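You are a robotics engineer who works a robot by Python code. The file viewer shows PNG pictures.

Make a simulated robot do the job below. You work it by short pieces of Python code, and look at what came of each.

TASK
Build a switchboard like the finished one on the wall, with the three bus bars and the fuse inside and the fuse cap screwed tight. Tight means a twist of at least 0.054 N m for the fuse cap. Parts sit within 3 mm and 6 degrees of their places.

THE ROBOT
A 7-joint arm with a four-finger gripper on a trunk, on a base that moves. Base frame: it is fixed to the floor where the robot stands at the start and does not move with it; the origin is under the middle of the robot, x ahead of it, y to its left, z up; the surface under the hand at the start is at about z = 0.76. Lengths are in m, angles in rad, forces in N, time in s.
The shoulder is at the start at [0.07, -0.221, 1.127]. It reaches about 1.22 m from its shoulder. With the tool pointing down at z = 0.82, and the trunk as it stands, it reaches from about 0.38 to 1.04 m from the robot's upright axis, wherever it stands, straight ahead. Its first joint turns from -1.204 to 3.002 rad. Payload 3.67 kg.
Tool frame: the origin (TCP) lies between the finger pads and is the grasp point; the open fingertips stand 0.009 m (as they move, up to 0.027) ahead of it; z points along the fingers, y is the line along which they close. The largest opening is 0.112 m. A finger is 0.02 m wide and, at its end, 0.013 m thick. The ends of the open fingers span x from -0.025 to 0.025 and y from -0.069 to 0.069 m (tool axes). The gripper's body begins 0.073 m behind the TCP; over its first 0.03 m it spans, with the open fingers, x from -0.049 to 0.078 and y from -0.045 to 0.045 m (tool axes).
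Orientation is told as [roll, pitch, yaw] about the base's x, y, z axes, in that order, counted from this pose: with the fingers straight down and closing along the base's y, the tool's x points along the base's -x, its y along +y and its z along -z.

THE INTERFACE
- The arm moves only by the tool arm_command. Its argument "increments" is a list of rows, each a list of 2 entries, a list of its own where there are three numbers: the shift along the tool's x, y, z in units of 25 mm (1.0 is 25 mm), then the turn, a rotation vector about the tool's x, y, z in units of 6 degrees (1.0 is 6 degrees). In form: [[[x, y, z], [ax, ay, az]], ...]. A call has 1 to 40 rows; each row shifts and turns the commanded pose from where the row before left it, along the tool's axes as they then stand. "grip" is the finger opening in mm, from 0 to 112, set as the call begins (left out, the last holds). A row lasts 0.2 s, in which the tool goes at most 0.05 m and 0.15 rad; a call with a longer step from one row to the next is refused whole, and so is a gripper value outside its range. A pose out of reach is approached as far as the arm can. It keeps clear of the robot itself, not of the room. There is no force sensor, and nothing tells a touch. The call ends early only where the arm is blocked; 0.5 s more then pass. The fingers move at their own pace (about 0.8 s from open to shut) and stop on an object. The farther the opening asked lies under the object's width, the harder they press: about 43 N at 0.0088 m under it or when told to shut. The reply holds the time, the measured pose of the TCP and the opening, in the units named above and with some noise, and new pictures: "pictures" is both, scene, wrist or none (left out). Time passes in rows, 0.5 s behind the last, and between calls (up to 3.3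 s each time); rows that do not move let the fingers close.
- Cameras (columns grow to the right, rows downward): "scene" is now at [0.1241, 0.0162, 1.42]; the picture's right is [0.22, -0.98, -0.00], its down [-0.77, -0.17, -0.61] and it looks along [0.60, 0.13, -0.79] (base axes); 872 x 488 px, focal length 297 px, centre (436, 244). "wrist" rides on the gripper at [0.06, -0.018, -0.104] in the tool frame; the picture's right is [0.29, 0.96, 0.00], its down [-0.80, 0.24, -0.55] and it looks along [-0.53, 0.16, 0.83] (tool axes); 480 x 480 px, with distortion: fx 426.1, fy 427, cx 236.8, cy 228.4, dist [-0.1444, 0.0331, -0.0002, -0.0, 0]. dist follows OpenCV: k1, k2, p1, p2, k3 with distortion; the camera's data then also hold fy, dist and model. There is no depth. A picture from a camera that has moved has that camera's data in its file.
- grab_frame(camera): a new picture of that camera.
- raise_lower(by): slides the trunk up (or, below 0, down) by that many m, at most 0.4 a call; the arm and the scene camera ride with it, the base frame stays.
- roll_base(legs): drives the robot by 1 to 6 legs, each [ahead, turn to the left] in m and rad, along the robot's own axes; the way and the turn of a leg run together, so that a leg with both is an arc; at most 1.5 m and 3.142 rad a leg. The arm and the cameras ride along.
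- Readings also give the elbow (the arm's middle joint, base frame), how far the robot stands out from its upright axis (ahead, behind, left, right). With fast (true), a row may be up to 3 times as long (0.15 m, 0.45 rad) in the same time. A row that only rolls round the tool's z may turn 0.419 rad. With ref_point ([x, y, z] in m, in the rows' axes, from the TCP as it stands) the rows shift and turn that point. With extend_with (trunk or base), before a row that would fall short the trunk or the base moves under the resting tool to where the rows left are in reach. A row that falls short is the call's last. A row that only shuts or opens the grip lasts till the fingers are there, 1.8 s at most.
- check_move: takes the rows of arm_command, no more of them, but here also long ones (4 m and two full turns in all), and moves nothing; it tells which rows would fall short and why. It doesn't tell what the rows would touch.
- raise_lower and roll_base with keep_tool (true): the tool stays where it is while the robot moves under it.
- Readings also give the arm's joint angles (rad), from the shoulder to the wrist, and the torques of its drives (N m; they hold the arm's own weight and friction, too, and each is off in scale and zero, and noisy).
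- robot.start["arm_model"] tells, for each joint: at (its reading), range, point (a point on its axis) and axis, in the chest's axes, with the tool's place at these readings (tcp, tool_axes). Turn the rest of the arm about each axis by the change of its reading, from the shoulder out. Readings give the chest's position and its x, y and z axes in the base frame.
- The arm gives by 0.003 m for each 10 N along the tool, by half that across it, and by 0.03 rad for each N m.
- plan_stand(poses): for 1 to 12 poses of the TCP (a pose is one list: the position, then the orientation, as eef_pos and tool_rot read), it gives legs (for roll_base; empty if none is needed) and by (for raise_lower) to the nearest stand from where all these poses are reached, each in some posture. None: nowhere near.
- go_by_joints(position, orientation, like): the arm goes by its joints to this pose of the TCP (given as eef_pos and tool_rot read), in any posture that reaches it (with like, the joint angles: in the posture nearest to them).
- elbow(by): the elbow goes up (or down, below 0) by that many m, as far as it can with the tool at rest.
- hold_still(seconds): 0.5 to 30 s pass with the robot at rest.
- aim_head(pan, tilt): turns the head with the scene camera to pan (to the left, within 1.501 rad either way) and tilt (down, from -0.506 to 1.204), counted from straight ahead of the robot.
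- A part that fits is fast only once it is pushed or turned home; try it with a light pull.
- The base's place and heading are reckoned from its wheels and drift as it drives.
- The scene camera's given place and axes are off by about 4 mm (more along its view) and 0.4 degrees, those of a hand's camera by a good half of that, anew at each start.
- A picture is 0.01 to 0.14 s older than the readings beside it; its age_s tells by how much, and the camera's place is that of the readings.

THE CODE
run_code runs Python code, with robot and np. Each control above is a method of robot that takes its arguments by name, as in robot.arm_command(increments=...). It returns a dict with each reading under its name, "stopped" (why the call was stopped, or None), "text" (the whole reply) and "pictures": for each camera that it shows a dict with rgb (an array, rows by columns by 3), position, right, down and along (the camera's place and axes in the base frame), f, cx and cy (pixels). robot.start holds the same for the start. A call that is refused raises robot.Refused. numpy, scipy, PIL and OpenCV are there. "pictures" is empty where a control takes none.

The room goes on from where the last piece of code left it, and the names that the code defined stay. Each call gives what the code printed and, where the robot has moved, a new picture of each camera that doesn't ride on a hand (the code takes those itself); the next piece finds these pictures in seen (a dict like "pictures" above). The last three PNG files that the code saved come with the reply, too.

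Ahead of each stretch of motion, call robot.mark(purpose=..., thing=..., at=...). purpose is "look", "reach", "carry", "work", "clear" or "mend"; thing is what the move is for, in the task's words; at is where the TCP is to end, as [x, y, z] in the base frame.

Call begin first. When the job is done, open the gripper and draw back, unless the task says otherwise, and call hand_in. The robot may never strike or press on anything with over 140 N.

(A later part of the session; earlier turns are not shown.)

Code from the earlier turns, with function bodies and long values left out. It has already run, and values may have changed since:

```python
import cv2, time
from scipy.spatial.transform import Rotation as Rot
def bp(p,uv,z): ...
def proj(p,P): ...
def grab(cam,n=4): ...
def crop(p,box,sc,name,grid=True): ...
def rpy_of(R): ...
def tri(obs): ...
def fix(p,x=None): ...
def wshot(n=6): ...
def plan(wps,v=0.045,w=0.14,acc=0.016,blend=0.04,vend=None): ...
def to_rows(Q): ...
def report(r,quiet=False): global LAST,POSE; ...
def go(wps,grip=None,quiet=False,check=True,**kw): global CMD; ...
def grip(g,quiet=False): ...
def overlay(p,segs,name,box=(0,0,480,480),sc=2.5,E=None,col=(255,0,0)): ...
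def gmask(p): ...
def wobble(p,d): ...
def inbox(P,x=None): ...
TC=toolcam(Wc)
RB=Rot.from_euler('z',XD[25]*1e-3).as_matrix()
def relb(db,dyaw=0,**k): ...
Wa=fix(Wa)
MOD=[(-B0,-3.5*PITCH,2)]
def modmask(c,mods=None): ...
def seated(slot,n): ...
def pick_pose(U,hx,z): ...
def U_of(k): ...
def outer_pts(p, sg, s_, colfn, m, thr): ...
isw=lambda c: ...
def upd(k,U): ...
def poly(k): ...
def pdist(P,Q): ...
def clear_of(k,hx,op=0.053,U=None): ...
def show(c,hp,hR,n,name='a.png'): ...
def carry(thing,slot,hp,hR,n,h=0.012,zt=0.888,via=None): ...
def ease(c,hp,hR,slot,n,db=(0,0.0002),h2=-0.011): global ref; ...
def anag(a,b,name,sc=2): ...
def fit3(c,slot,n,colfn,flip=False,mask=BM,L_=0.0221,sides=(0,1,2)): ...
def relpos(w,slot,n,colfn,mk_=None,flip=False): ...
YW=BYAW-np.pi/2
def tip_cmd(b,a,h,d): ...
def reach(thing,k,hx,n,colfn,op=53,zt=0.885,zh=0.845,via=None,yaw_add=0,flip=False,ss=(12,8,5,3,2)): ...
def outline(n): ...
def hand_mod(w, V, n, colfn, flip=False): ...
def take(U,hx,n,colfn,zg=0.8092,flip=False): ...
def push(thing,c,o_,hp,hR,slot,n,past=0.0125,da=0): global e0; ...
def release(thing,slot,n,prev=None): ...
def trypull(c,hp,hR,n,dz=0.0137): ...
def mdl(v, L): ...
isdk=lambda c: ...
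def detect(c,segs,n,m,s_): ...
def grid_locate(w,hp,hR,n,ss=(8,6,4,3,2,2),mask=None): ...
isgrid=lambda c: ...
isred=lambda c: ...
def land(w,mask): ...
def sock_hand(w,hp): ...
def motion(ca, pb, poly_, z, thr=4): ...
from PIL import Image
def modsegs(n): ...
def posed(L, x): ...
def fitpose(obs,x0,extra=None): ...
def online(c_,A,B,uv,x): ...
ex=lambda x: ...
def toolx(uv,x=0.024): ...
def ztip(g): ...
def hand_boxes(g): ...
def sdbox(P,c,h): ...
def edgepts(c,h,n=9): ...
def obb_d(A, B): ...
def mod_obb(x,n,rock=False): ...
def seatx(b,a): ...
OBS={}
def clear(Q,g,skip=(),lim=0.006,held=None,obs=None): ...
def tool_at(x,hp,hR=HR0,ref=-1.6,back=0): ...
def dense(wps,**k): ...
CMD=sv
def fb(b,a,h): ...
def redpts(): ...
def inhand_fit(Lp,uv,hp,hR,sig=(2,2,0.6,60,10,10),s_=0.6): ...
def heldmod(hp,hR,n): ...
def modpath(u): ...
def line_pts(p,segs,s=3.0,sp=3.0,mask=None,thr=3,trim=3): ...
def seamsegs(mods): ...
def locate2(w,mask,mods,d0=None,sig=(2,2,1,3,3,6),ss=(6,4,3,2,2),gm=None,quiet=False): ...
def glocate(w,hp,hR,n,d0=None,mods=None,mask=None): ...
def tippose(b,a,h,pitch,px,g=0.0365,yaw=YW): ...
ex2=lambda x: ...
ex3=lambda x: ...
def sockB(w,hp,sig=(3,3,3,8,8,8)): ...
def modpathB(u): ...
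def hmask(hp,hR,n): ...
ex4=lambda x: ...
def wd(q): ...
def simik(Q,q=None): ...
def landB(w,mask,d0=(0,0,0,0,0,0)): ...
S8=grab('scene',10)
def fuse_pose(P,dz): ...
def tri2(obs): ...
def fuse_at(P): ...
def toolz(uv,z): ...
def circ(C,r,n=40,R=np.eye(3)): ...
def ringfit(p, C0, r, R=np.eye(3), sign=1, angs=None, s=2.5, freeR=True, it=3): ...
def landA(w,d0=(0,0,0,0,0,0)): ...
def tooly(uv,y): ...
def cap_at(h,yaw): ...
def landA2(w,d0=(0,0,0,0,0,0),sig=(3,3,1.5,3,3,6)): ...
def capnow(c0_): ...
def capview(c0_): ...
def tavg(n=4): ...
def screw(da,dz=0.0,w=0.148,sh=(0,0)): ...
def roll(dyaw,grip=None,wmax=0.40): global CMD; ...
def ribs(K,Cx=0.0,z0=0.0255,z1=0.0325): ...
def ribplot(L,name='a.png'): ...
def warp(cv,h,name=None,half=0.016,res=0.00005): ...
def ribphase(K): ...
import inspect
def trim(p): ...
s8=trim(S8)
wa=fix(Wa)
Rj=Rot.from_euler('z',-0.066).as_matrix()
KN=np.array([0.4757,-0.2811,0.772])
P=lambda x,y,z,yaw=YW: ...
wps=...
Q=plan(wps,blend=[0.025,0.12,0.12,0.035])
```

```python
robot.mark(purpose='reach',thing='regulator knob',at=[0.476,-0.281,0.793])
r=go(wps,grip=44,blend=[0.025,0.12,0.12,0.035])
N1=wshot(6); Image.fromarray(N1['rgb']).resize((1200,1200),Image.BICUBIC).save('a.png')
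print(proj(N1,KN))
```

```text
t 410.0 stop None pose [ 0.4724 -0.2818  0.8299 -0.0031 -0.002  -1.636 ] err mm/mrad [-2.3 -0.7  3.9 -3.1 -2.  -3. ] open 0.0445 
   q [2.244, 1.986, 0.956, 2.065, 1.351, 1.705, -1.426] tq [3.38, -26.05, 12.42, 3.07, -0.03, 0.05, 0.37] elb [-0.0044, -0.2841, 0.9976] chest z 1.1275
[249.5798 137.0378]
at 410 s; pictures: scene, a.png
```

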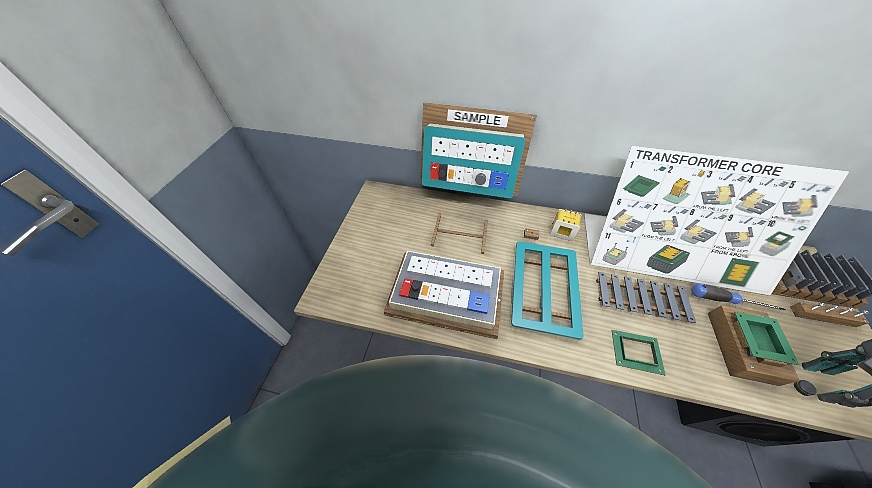

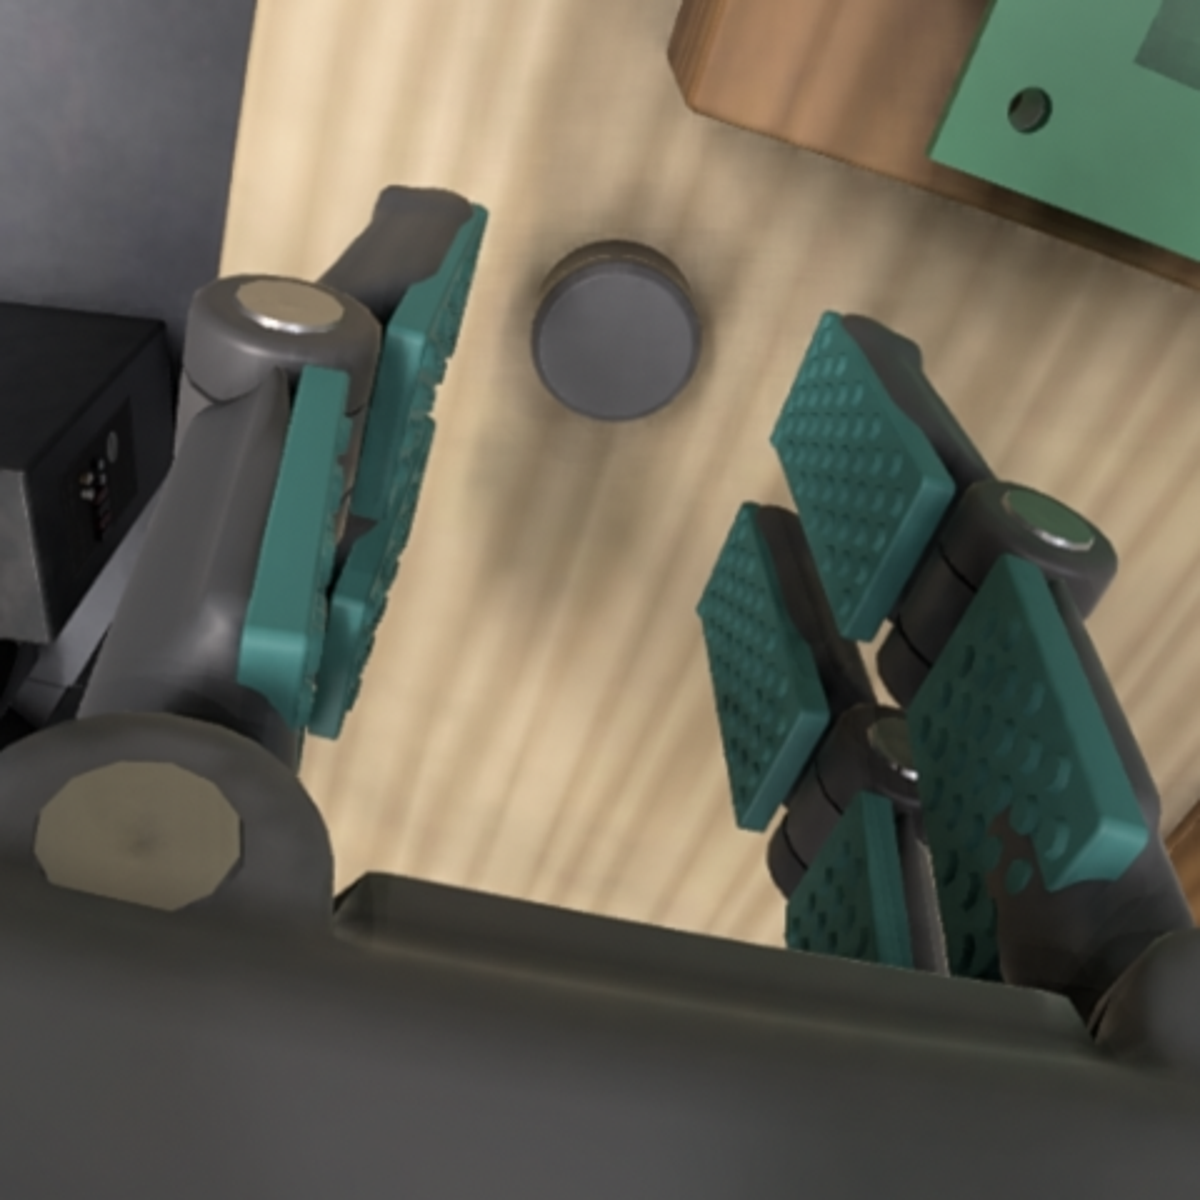

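```python
S12=trim(grab('scene',12))
crop(N1,(200,85,295,180),10,'a.png')
for z in (0.770,0.772,0.774):
    C,r=ringfit(N1,bp(N1,(246,136),z),0.0124,sign=-1,s=2.5)
    C2,r2=ringfit(N1,C,0.0135,sign=1,s=2.5,angs=np.arange(170,371,10))
    print(z,C,r,C2,r2)
print(tri([(N1,proj(N1,C)),(wa,proj(wa,[0.4759,-0.2813,0.772]))]))
print(tri([(N1,proj(N1,C)),(s8,(807.3,387))]))
crop(S12,(410,100,545,210),9,'b.png')
crop(S12,(490,230,600,350),9,'c.png')
```

```text
0.77 [ 0.4745 -0.2828  0.77  ] 0.012525165969534667 [ 0.4744 -0.2824  0.77  ] 0.013972600829918417
0.772 [ 0.4743 -0.282   0.772 ] 0.0123708569732211 [ 0.4742 -0.2816  0.772 ] 0.013802345701184257
0.774 [ 0.4741 -0.2813  0.774 ] 0.012221599035320671 [ 0.474  -0.2808  0.774 ] 0.013642046334263887
(array([ 0.4749, -0.2825,  0.7692]), [array([ 1.1, -1.3]), array([-1.1,  0.9])])
(array([ 0.4743, -0.2824,  0.7711]), [array([-0.2,  0. ]), array([-0., -0.])])
at 410 s; pictures: a.png, b.png, c.png
```

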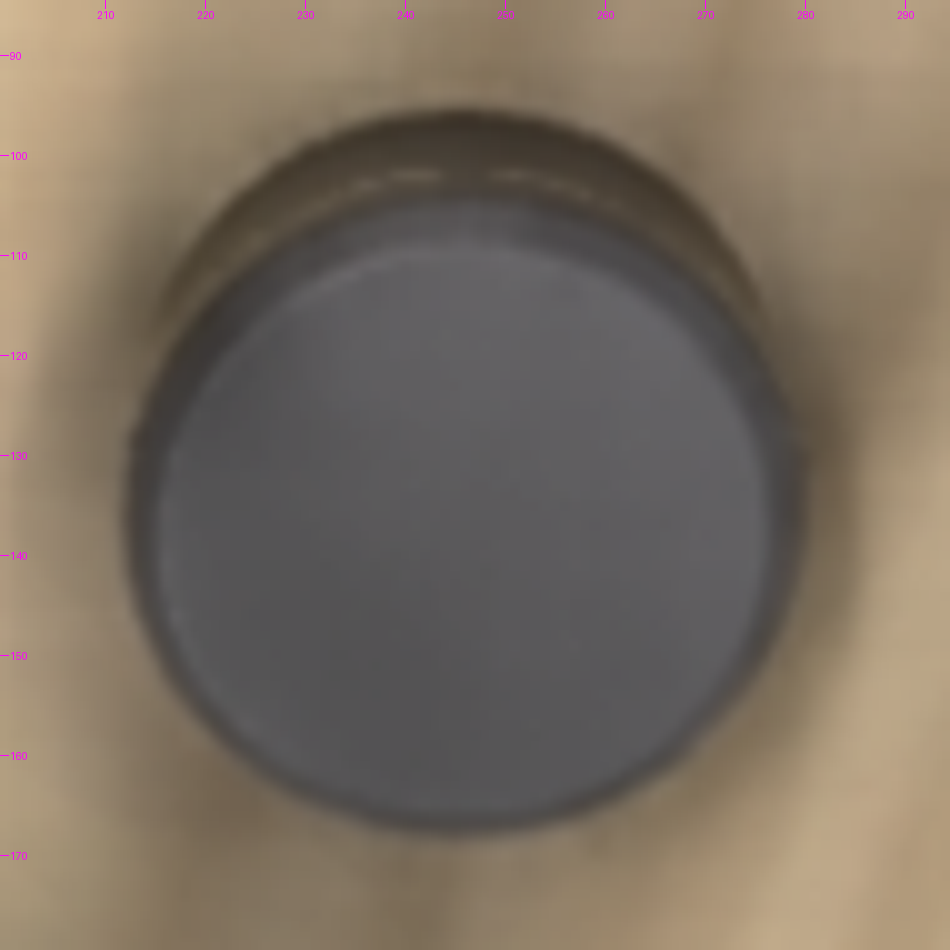

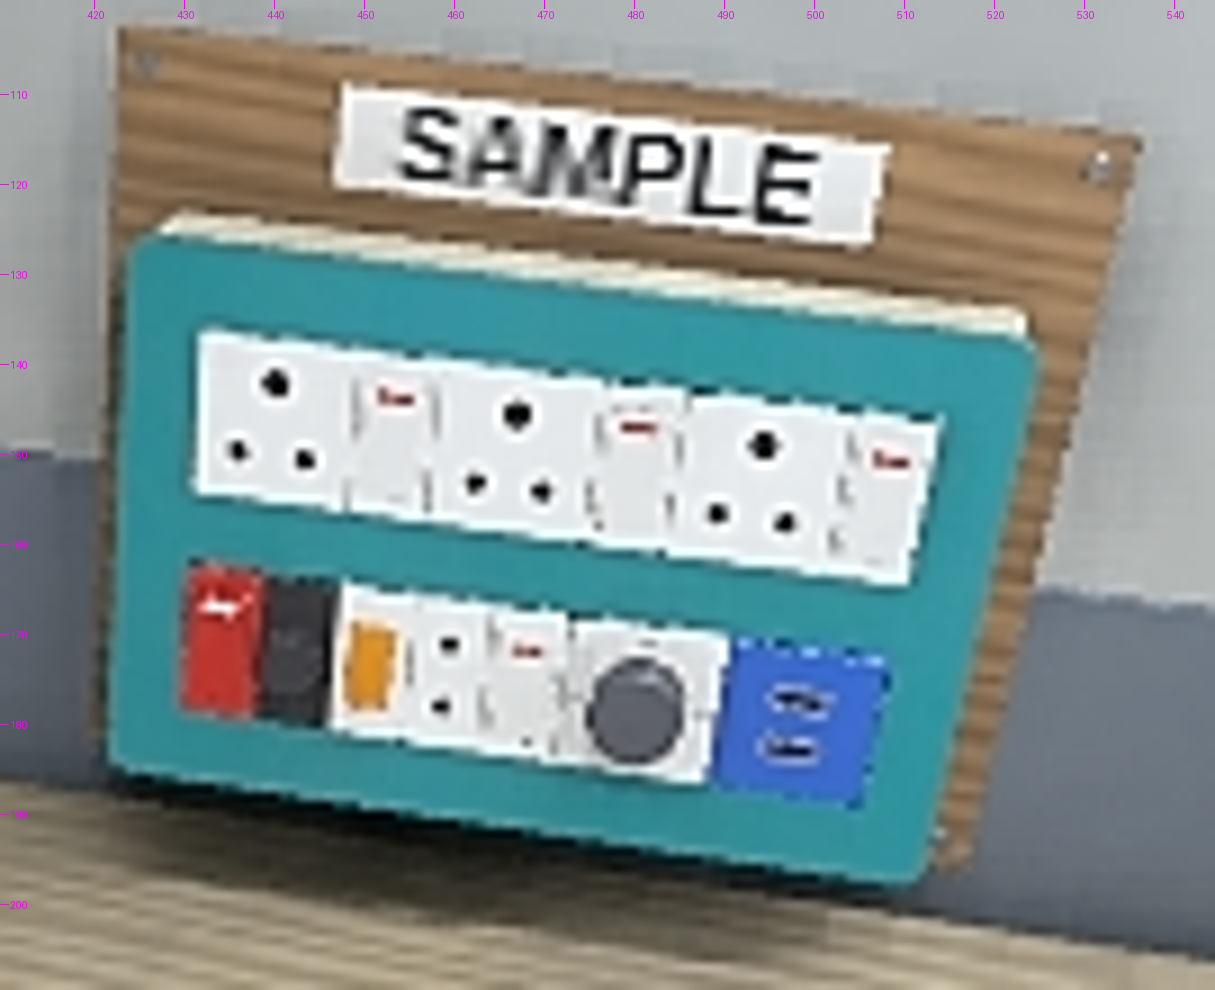

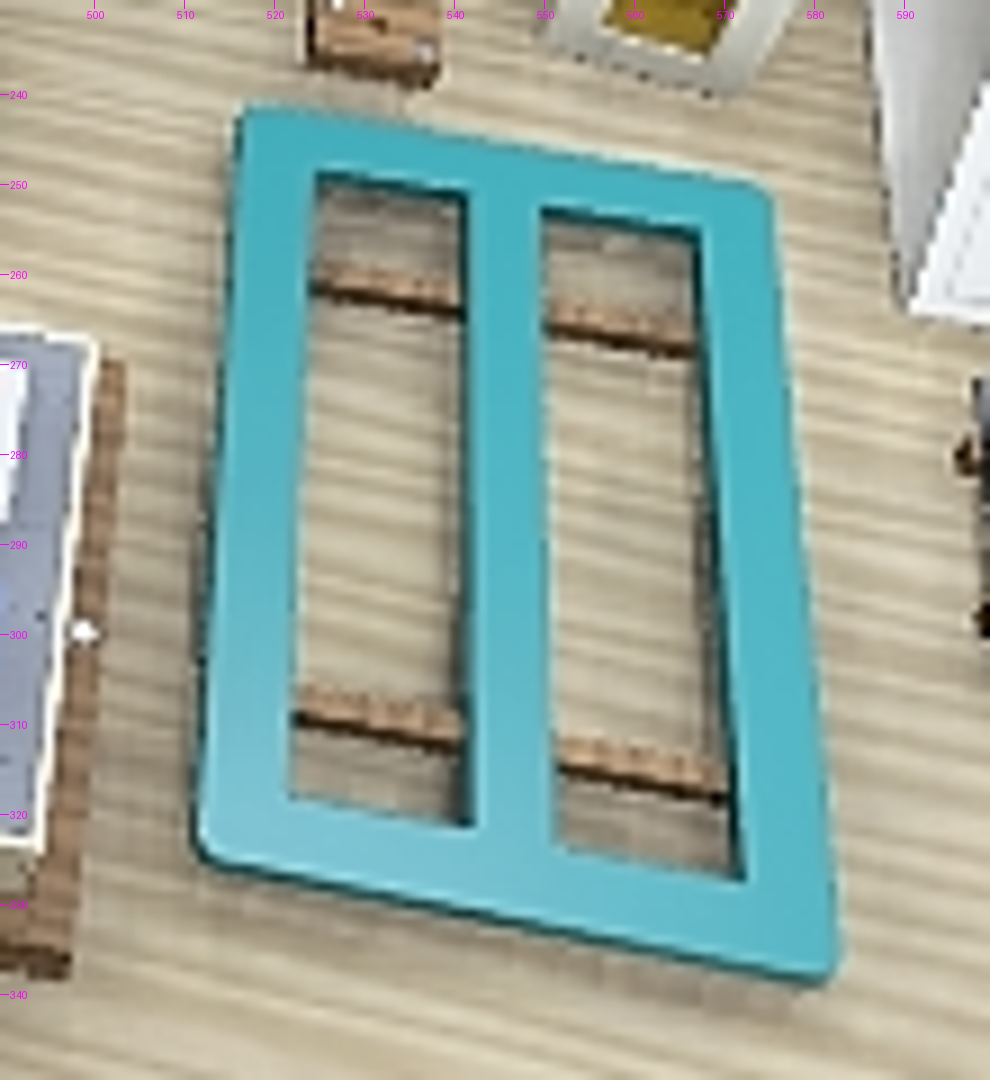

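```python
for zb in (0.760,):
    for r0 in (0.0125,0.013,0.0135,0.014):
        Cb,rb=ringfit(N1,[0.4743,-0.282,zb],r0,sign=1,angs=np.arange(25,150,5),s=3,freeR=False); print(r0,Cb,rb)
    Cb,rb=ringfit(N1,[0.4743,-0.282,zb],0.0135,sign=1,angs=np.arange(25,150,5),s=3,freeR=True,it=8); print('free',Cb,rb)
overlay(N1,circ(np.array([0.4743,-0.282,0.772]),0.0124)+circ(np.array([0.4743,-0.282,0.7704]),0.014)+circ(np.array([0.4743,-0.282,0.760]),0.014),'a.png',box=(200,85,295,180),sc=10)
```

```text
0.0125 [ 0.4753 -0.283   0.76  ] 0.0125
0.013 [ 0.4742 -0.2807  0.76  ] 0.013
0.0135 [ 0.4743 -0.2813  0.76  ] 0.0135
0.014 [ 0.4743 -0.2818  0.76  ] 0.014
free [ 0.4743 -0.2817  0.76  ] 0.013844448096242306
at 410 s; pictures: a.png
```

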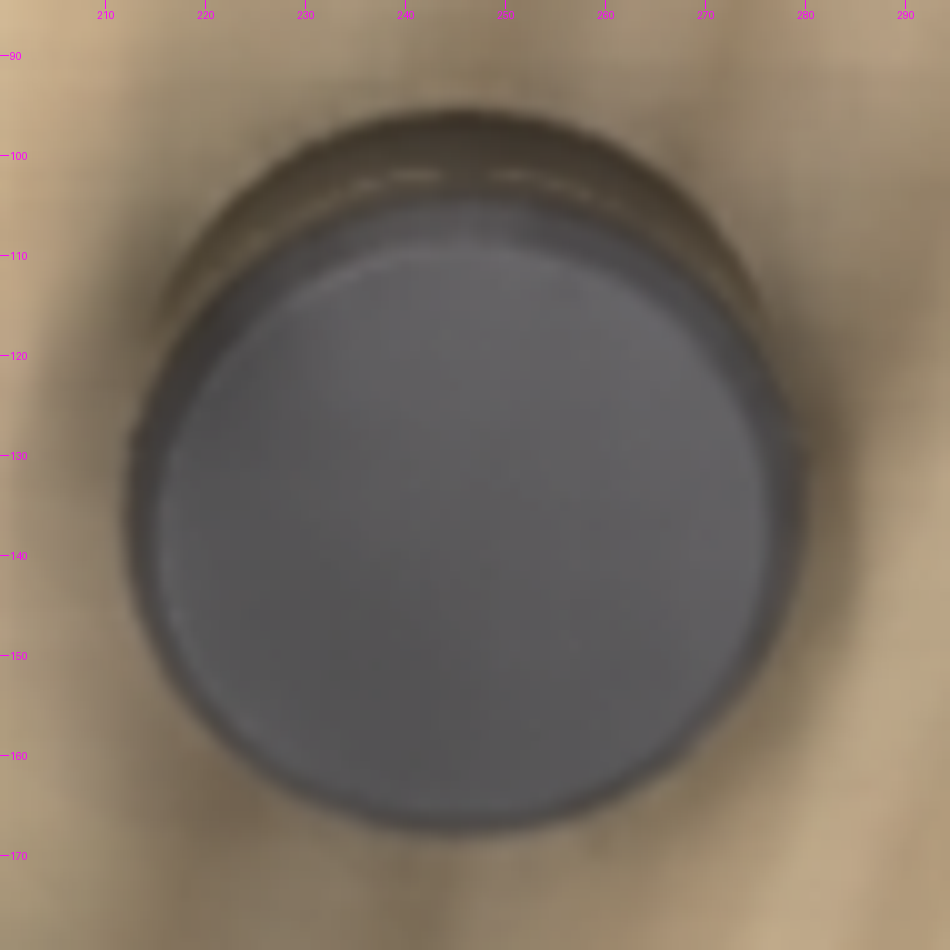

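```python
KN=np.array([0.4743,-0.2818,0.7724])
r=go(P(0.4760,-0.2811,0.7890),v=0.02)
N2=wshot(6); crop(N2,(130,60,400,330),4,'a.png')
for z in (0.7715,0.7724,0.7735):
    C,rr=ringfit(N2,KN*[1,1,0]+[0,0,z],0.0124,sign=-1,s=3.5); print(z,C,rr,(N2['R'].T@(C-N2['t'])*1e3).round(2))
Cb,rb=ringfit(N2,[0.4743,-0.282,0.76],0.0139,sign=1,angs=np.arange(25,150,5),s=3.5,freeR=False); print(Cb,(N2['R'].T@(Cb-N2['t'])*1e3).round(2))
```

```text
t 411.3 stop None pose [ 0.4739 -0.2806  0.7926 -0.0024  0.0001 -1.6357] err mm/mrad [-2.1  0.5  3.6 -2.4  0.1 -2.7] open 0.0445 
   q [2.229, 1.986, 0.894, 2.049, 1.318, 1.634, -1.428] tq [3.69, -25.47, 13.2, 4.07, -0.12, 0.12, 0.43] elb [-0.0065, -0.2811, 0.998] chest z 1.1264
0.7715 [ 0.4753 -0.2804  0.7715] 0.01236749465692019 [ 0.34  1.39 21.15]
0.7724 [ 0.4752 -0.2799  0.7724] 0.012285326073577765 [ 0.77  1.24 20.25]
0.7735 [ 0.475  -0.2794  0.7735] 0.012170598173613125 [ 1.3   1.06 19.15]
[ 0.4736 -0.281   0.76  ] [-0.43 -0.23 32.65]
at 411 s; pictures: scene, a.png
```

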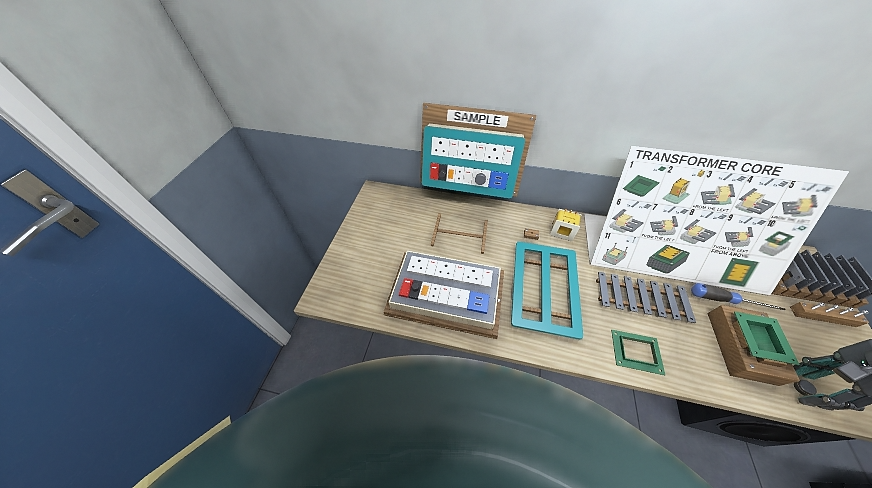

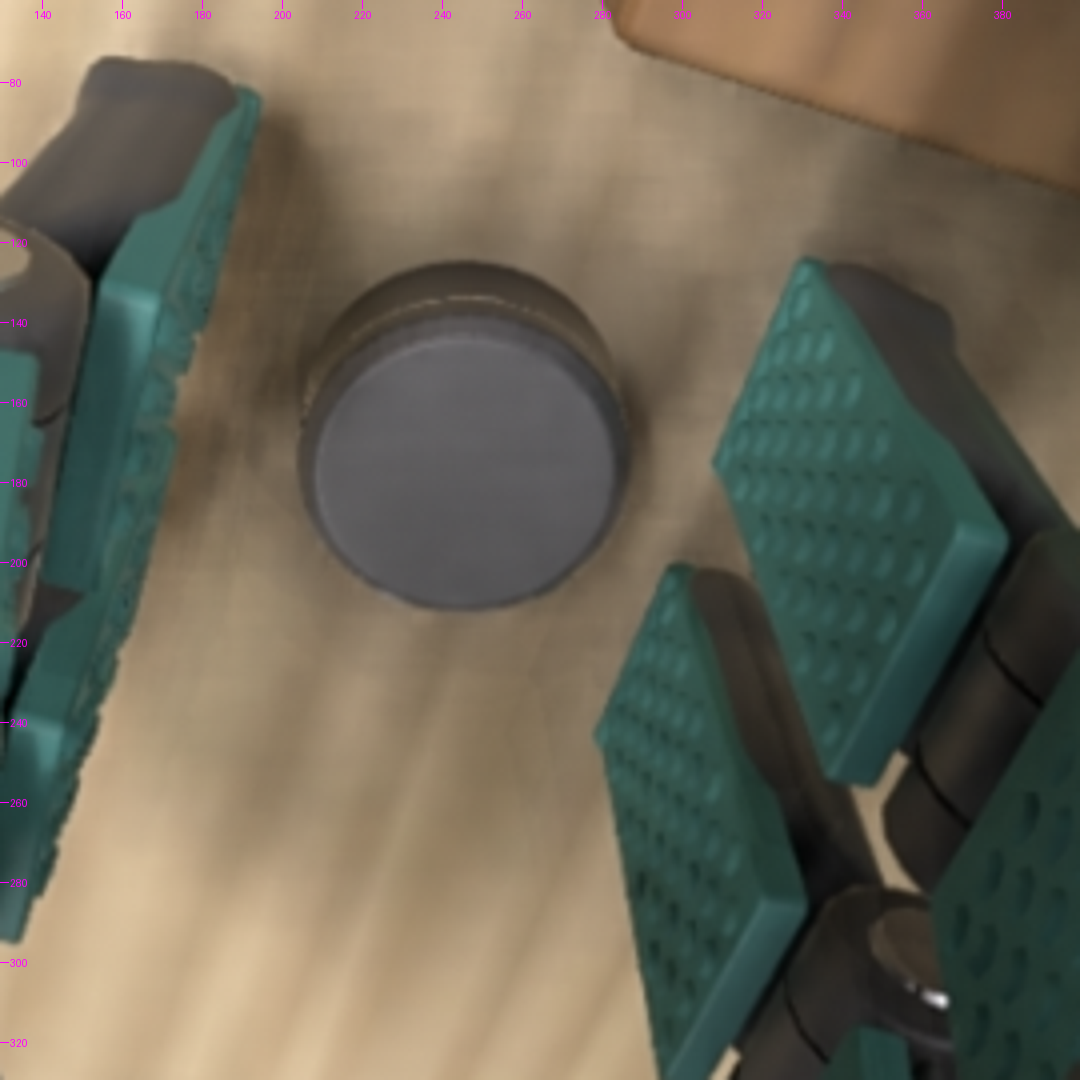

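```python
r=grip(18)
N3=wshot(8); crop(N3,(160,90,340,270),6,'a.png')
```

```text
t 412.1 stop None pose [ 0.4751 -0.2792  0.7936 -0.0033  0.0031 -1.6366] err mm/mrad [-0.9  1.9  4.6 -3.3  3.1 -3.6] open 0.0262 
   q [2.231, 1.984, 0.892, 2.046, 1.323, 1.632, -1.428] tq [3.54, -25.87, 12.07, 3.3, -0.09, 0.0, 0.34] elb [-0.0037, -0.2843, 0.9975] chest z 1.126
at 412 s; pictures: scene, a.png
```

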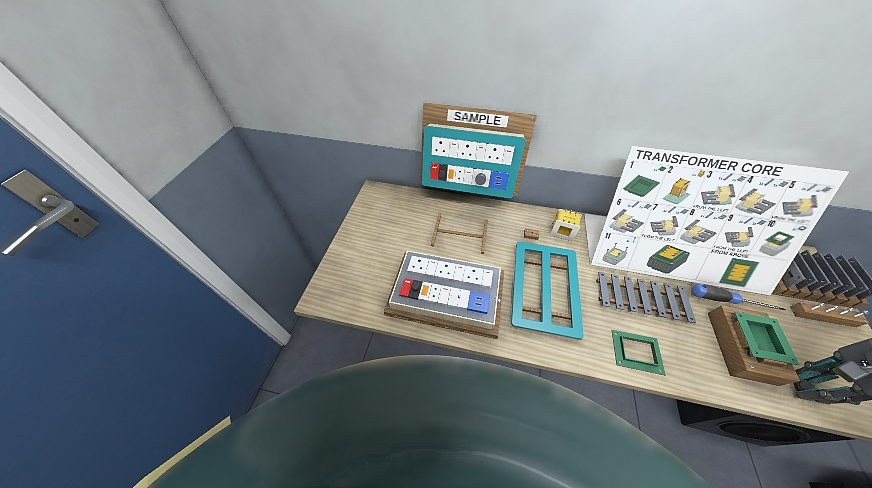

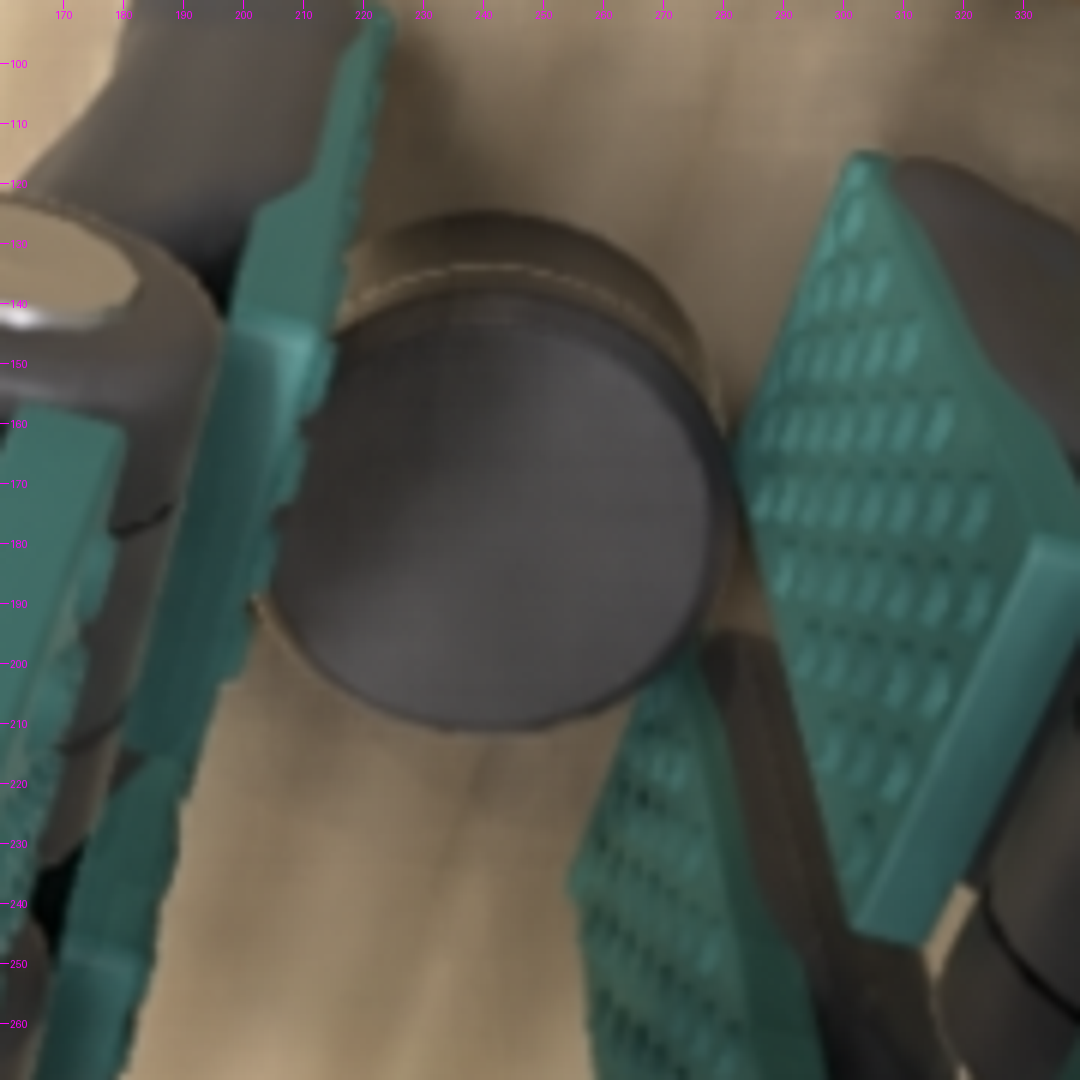

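```python
HK=[(np.eye(3),np.array([0,0,0.0273]),np.array([0.014,0.014,0.0063]))]
SHAFT=np.array([0.5433,0.4314,0.823]); print(inbox(SHAFT))
hv=SHAFT+RB@np.array([0,-0.018,0])+[0,0,0.010+0.0336]-np.array([0.0015,0.0,0.0015])
wps=[P(CMD[0],CMD[1],0.888),P(0.592,0.06,0.888),P(0.588,0.27,0.885),P(*hv)]
Q=plan(wps,blend=[0.035,0.12,0.10]); print(len(Q),hv)
print(clear(dense(Q)[6:],0.0262,lim=0.02,held=HK))
print(min(wd(q) for q in Q), simik(Q)[-1].round(2))
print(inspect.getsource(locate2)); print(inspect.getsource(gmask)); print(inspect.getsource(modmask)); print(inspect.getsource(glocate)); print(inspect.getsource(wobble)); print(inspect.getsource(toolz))
print(MOD.keys())
```

```text
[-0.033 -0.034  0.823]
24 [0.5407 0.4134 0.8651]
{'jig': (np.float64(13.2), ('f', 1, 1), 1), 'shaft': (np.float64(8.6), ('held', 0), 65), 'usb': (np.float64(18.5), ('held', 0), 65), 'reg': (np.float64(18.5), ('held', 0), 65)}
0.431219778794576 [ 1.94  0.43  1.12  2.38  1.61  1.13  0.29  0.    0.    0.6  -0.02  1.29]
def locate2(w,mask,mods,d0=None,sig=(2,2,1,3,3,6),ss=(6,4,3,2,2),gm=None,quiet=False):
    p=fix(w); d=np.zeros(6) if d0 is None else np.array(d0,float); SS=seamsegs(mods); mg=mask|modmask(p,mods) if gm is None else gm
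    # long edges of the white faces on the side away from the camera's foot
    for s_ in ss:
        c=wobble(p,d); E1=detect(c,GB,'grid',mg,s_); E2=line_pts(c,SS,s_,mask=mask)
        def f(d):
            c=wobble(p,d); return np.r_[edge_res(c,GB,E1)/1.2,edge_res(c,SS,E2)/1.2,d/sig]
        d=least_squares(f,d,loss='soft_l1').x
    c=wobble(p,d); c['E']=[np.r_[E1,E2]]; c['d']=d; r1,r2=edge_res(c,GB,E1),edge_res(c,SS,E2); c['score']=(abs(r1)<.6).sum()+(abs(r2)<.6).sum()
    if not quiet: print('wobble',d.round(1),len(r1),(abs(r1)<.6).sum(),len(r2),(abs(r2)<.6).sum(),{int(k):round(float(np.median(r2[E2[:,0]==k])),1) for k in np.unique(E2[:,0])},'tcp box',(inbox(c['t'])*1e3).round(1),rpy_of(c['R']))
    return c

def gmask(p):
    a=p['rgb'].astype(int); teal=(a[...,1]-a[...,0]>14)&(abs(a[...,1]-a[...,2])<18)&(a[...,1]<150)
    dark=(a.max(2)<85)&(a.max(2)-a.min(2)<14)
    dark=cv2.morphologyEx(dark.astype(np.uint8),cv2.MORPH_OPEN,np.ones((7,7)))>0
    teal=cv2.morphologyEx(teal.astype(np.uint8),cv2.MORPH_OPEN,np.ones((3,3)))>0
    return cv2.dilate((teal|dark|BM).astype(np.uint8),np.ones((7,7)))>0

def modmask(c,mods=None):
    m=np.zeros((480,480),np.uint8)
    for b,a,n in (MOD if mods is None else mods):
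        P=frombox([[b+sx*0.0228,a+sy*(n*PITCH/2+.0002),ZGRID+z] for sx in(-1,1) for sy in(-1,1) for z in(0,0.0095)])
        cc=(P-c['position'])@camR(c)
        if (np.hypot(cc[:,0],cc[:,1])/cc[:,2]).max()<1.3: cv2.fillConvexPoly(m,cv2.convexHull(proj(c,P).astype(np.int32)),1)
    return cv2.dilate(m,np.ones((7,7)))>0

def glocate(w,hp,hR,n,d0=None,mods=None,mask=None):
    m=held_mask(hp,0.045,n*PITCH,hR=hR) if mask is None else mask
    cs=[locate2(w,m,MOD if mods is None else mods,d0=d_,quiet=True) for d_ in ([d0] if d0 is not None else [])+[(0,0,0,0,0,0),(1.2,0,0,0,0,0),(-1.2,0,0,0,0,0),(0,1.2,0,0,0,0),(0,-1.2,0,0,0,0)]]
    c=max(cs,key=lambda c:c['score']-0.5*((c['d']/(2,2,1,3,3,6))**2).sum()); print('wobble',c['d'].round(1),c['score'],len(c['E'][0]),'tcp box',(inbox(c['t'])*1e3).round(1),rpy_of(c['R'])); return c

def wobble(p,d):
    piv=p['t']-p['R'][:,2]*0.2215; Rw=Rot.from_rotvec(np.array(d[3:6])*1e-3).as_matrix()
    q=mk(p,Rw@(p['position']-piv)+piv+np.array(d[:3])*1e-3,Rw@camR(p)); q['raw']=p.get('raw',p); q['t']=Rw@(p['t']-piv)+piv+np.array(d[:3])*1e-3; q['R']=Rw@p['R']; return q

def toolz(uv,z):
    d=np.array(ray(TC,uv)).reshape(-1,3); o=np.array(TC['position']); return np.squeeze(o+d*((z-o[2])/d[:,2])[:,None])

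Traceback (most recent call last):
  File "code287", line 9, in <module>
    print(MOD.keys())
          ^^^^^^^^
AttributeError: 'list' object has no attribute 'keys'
at 412 s; pictures: none, as the robot has not moved
```

```python
robot.mark(purpose='carry',thing='regulator knob',at=[0.543,0.431,0.848])
r=go(wps,blend=[0.035,0.12,0.10])
N4=wshot(8); Image.fromarray(N4['rgb']).resize((1200,1200),Image.BICUBIC).save('a.png')
crop(N4,(160,40,340,240),6,'b.png')
print(proj(N4,SHAFT))
```

```text
t 417.6 stop None pose [ 0.5434  0.4146  0.87   -0.0029  0.0008 -1.635 ] err mm/mrad [ 2.7  1.1  4.9 -2.9  0.8 -2. ] open 0.0262 
   q [1.981, 0.417, 1.098, 2.37, 1.637, 1.101, 0.278] tq [35.43, 0.65, 9.06, -2.2, -0.13, -0.03, 0.38] elb [0.5972, -0.0129, 1.3046] chest z 1.126
[251.5538 106.067 ]
at 418 s; pictures: scene, a.png, b.png
```

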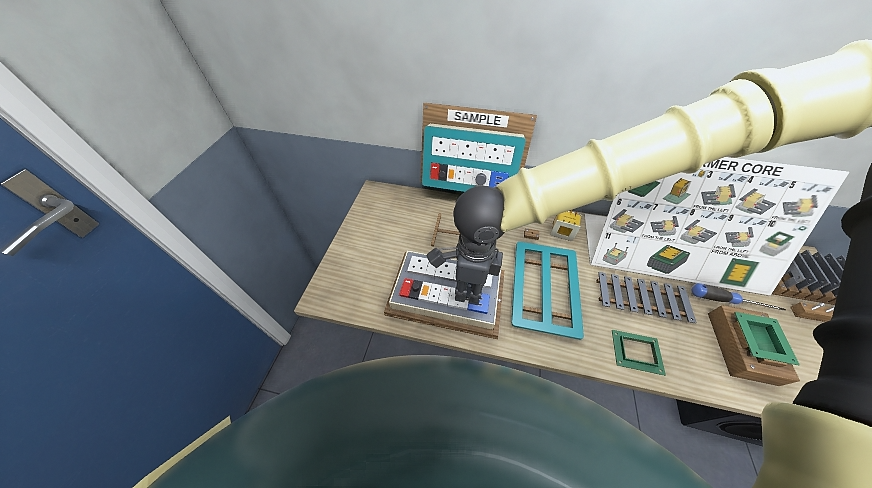

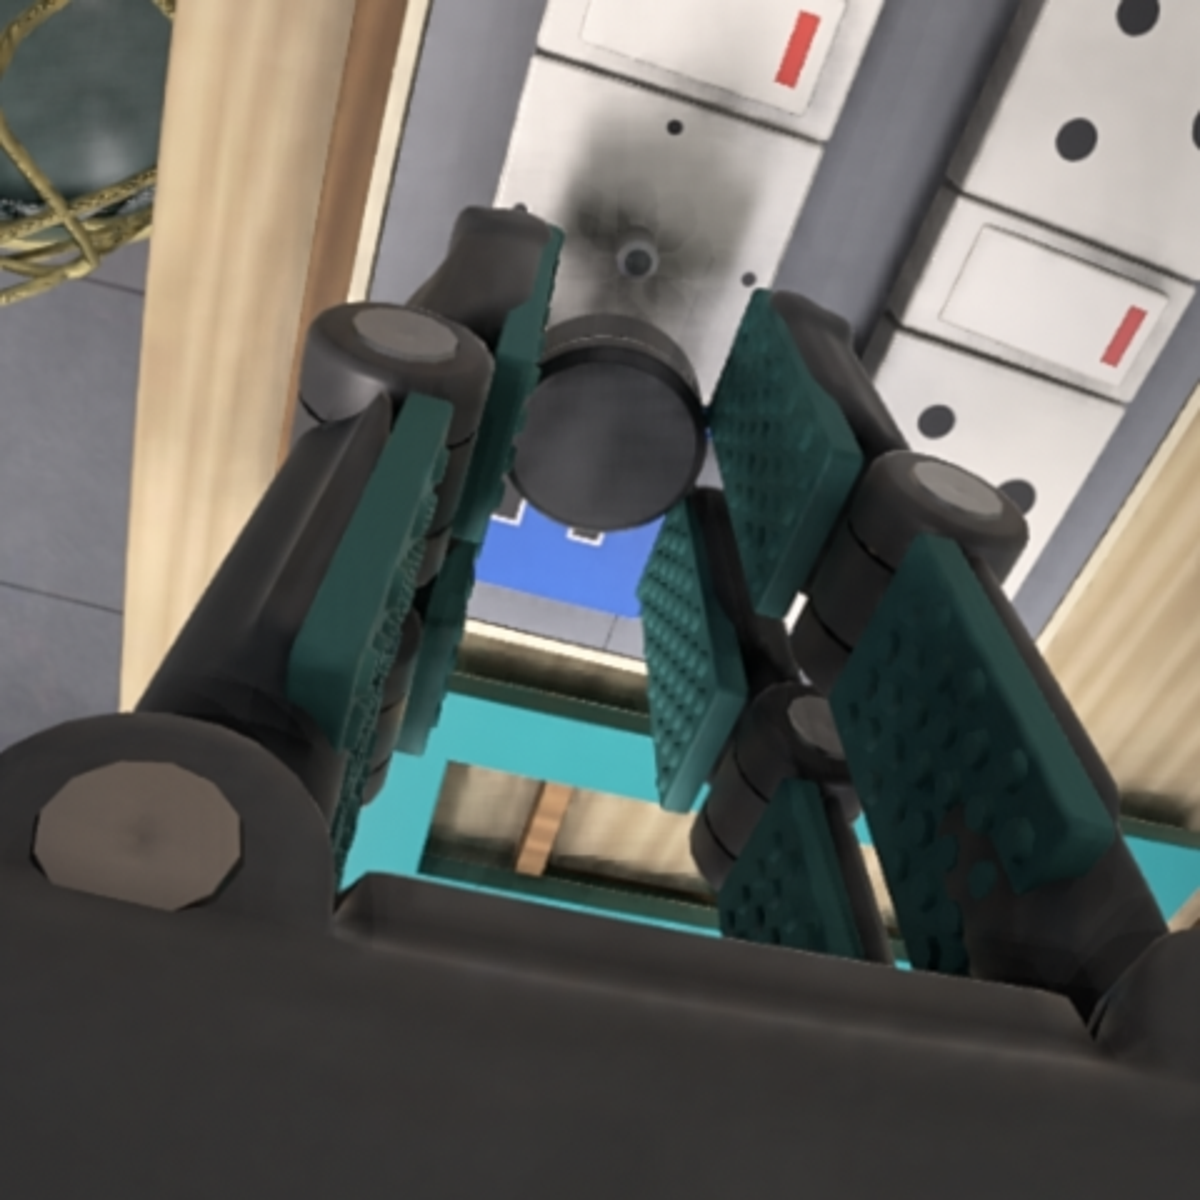

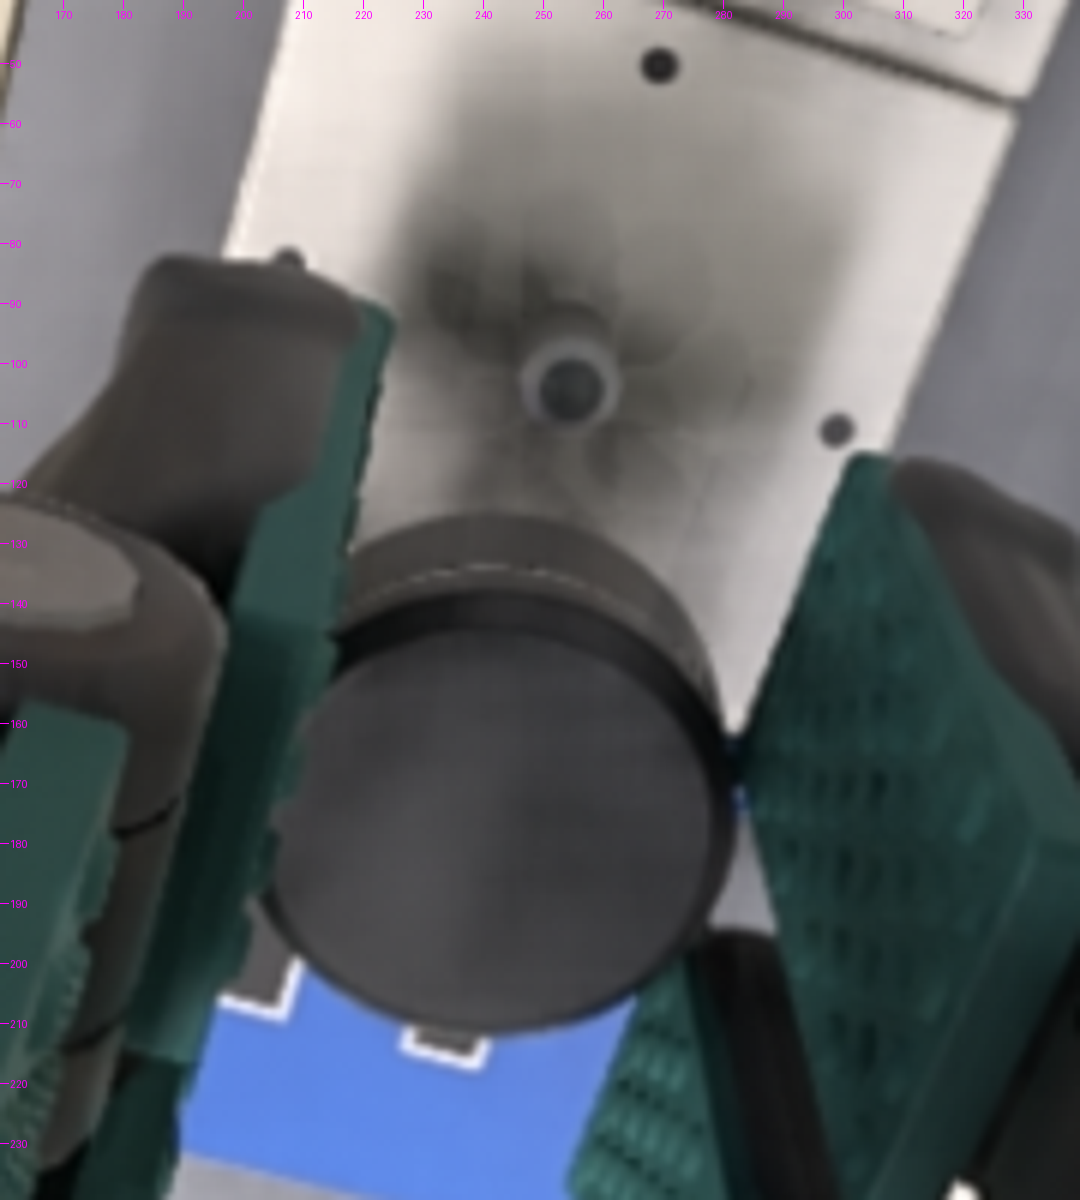

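```python
def astool(w):
    d=dict(TC); d['rgb']=w['rgb']; return d
def inhand_knob(w,zt=0.021,zb=0.0335):
    t=astool(w)
    # tool frame: z along fingers; ring in x,y plane
    C,r_=ringfit(t,[0,0,zt],0.0124,sign=-1,angs=np.r_[-50:100:6,160:230:6],s=3)
    Cb,rb=ringfit(t,[0,0,zb],0.0139,sign=1,angs=np.r_[-45:65:5],s=3,freeR=False)
    return (C*1e3).round(2),round(r_*1e3,2),(Cb*1e3).round(2)
for zt,zb in((0.020,0.0325),(0.021,0.0335),(0.022,0.0345)): print(inhand_knob(N4,zt,zb))
def knobmask():
    m=np.zeros((480,480),np.uint8); a=np.linspace(0,6.28,30)
    Pn=np.r_[np.c_[0.0145*np.cos(a),0.0145*np.sin(a),0*a+0.021],np.c_[0.0145*np.cos(a),0.0145*np.sin(a),0*a+0.0345]]
    cv2.fillConvexPoly(m,cv2.convexHull(proj(TC,Pn).astype(np.int32)),1); return cv2.dilate(m,np.ones((5,5)))>0
KM=knobmask()|gmask(N4)
cN4=glocate(N4,None,None,2,mask=KM)
print('shaft top',inbox(bp(cN4,(254.6,104.3),0.823))*1e3,' dots',[ (inbox(bp(cN4,uv,0.813))*1e3).round(1) for uv in[(269.3,50.3),(298.7,111.2),(207.3,83.7)]])
C,r_=ringfit(cN4,bp(cN4,(254.6,104.3),0.823),0.002,sign=1,s=2); print(inbox(C)*1e3,r_)
print('shaft in tool',(cN4['R'].T@(C-cN4['t'])*1e3).round(2))
overlay(cN4,np.r_[np.array(seamsegs(MOD)),circ(C,0.002),circ(C*[1,1,0]+[0,0,0.813],0.003)],'a.png',E=cN4['E'][0])
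```

```text
(array([ 0.36, -0.26, 20.  ]), np.float64(12.13), array([ 0.43, -0.29, 32.5 ]))
(array([-0.13, -0.11, 21.  ]), np.float64(12.23), array([ 0.11, -0.14, 33.5 ]))
(array([-0.6 ,  0.04, 22.  ]), np.float64(12.32), array([-0.22,  0.01, 34.5 ]))
wobble [-0.4 -0.7 -2.1 -0.4  1.5  4.2] 182 182 tcp box [-32.5 -51.6 867.9] [-0.0045  0.0004 -1.6308]
shaft top [-33.1652 -33.3135 823.    ]  dots [array([-33.1, -15.5, 813. ]), array([-14.8, -33.7, 813. ]), array([-51.3, -33.8, 813. ])]
[-33.0719 -33.3932 823.    ] 0.0019173876833845022
shaft in tool [18.22 -0.37 44.9 ]
at 418 s; pictures: a.png
```

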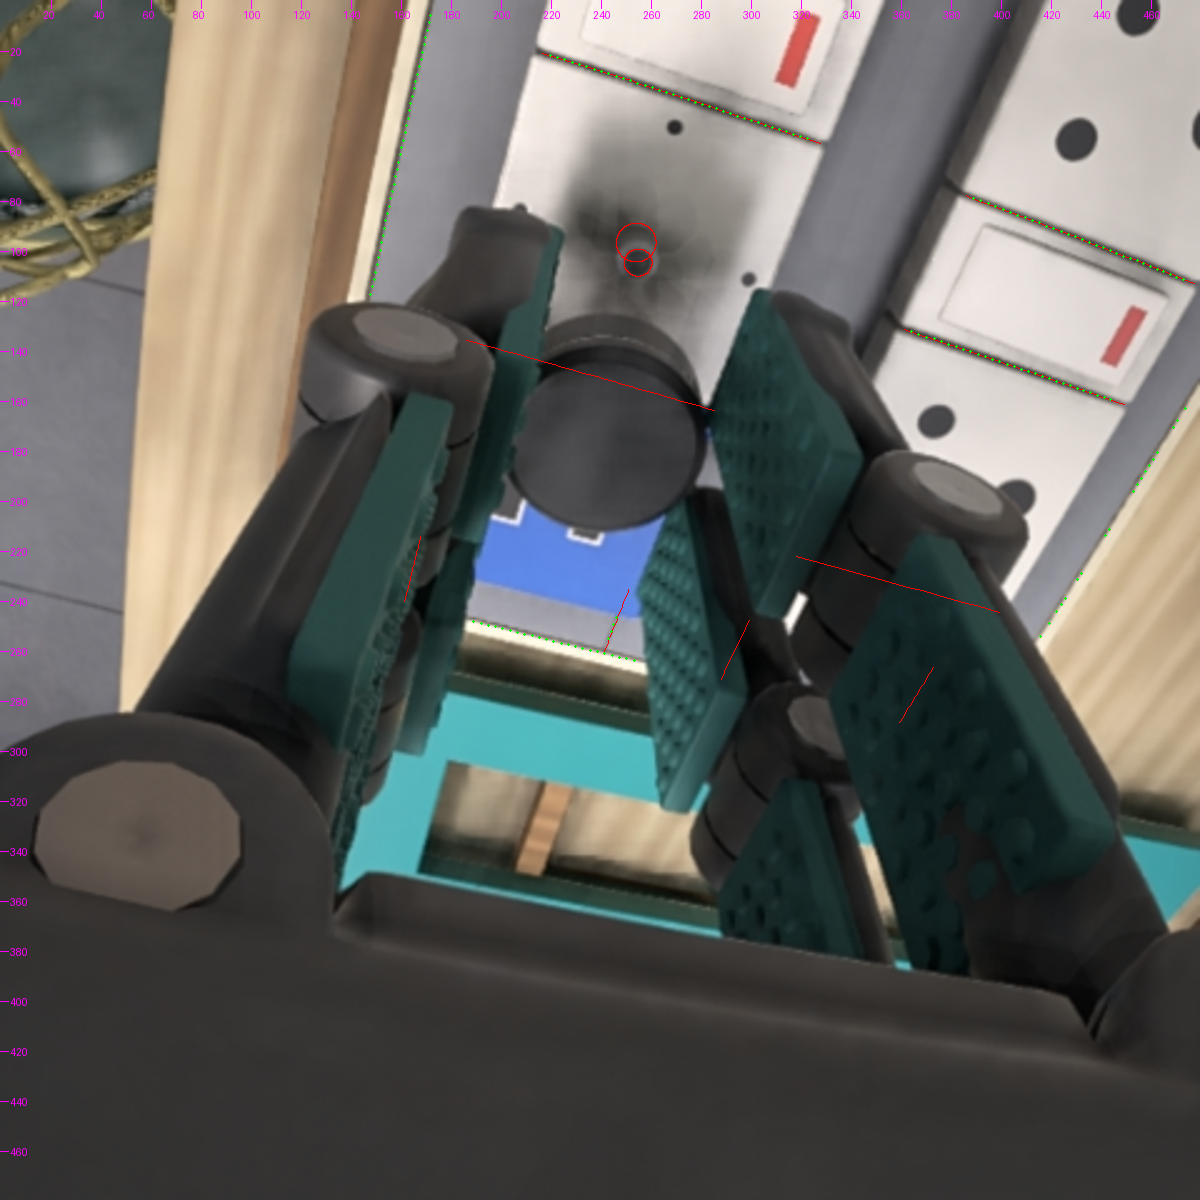

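```python
r=go([relb([-0.0004,0.0150,-0.003]),relb([-0.0004,0.0177,-0.0088])],v=0.012,blend=0.005)
def knobview(w,d0=None):
    c=glocate(w,None,None,2,d0=d0,mask=knobmask()|gmask(w))
    foot=inbox(c['t']+c['R']@np.array([0.0,-0.0001,0.0335]))*1e3
    print('knob foot box',foot.round(2),'err',(foot-[-33.05,-33.7,813.0]).round(2),'inhand',inhand_knob(w)); return c
N5=wshot(8); cN5=knobview(N5,cN4['d']); crop(N5,(160,40,340,240),5,'b.png')
ref=LAST['joint torques']
```

```text
t 418.5 stop None pose [ 0.5443  0.4315  0.8613 -0.0014 -0.0017 -1.6369] err mm/mrad [ 3.   0.3  5.  -1.4 -1.7 -3.9] open 0.0262 
   q [1.965, 0.372, 1.101, 2.349, 1.628, 1.093, 0.304] tq [36.61, 1.84, 9.32, -1.74, -0.11, -0.04, 0.36] elb [0.6104, 0.0099, 1.3018] chest z 1.126
wobble [-1.6 -0.3 -1.7 -0.3  1.6  6.1] 211 217 tcp box [-33.8 -34.3 859.6] [-0.003  -0.0021 -1.6308]
knob foot box [-34.02 -34.4  826.05] err [-0.97 -0.7  13.05] inhand (array([-0.08, -0.11, 21.  ]), np.float64(12.21), array([ 0.94, -0.87, 33.5 ]))
at 419 s; pictures: scene, b.png
```

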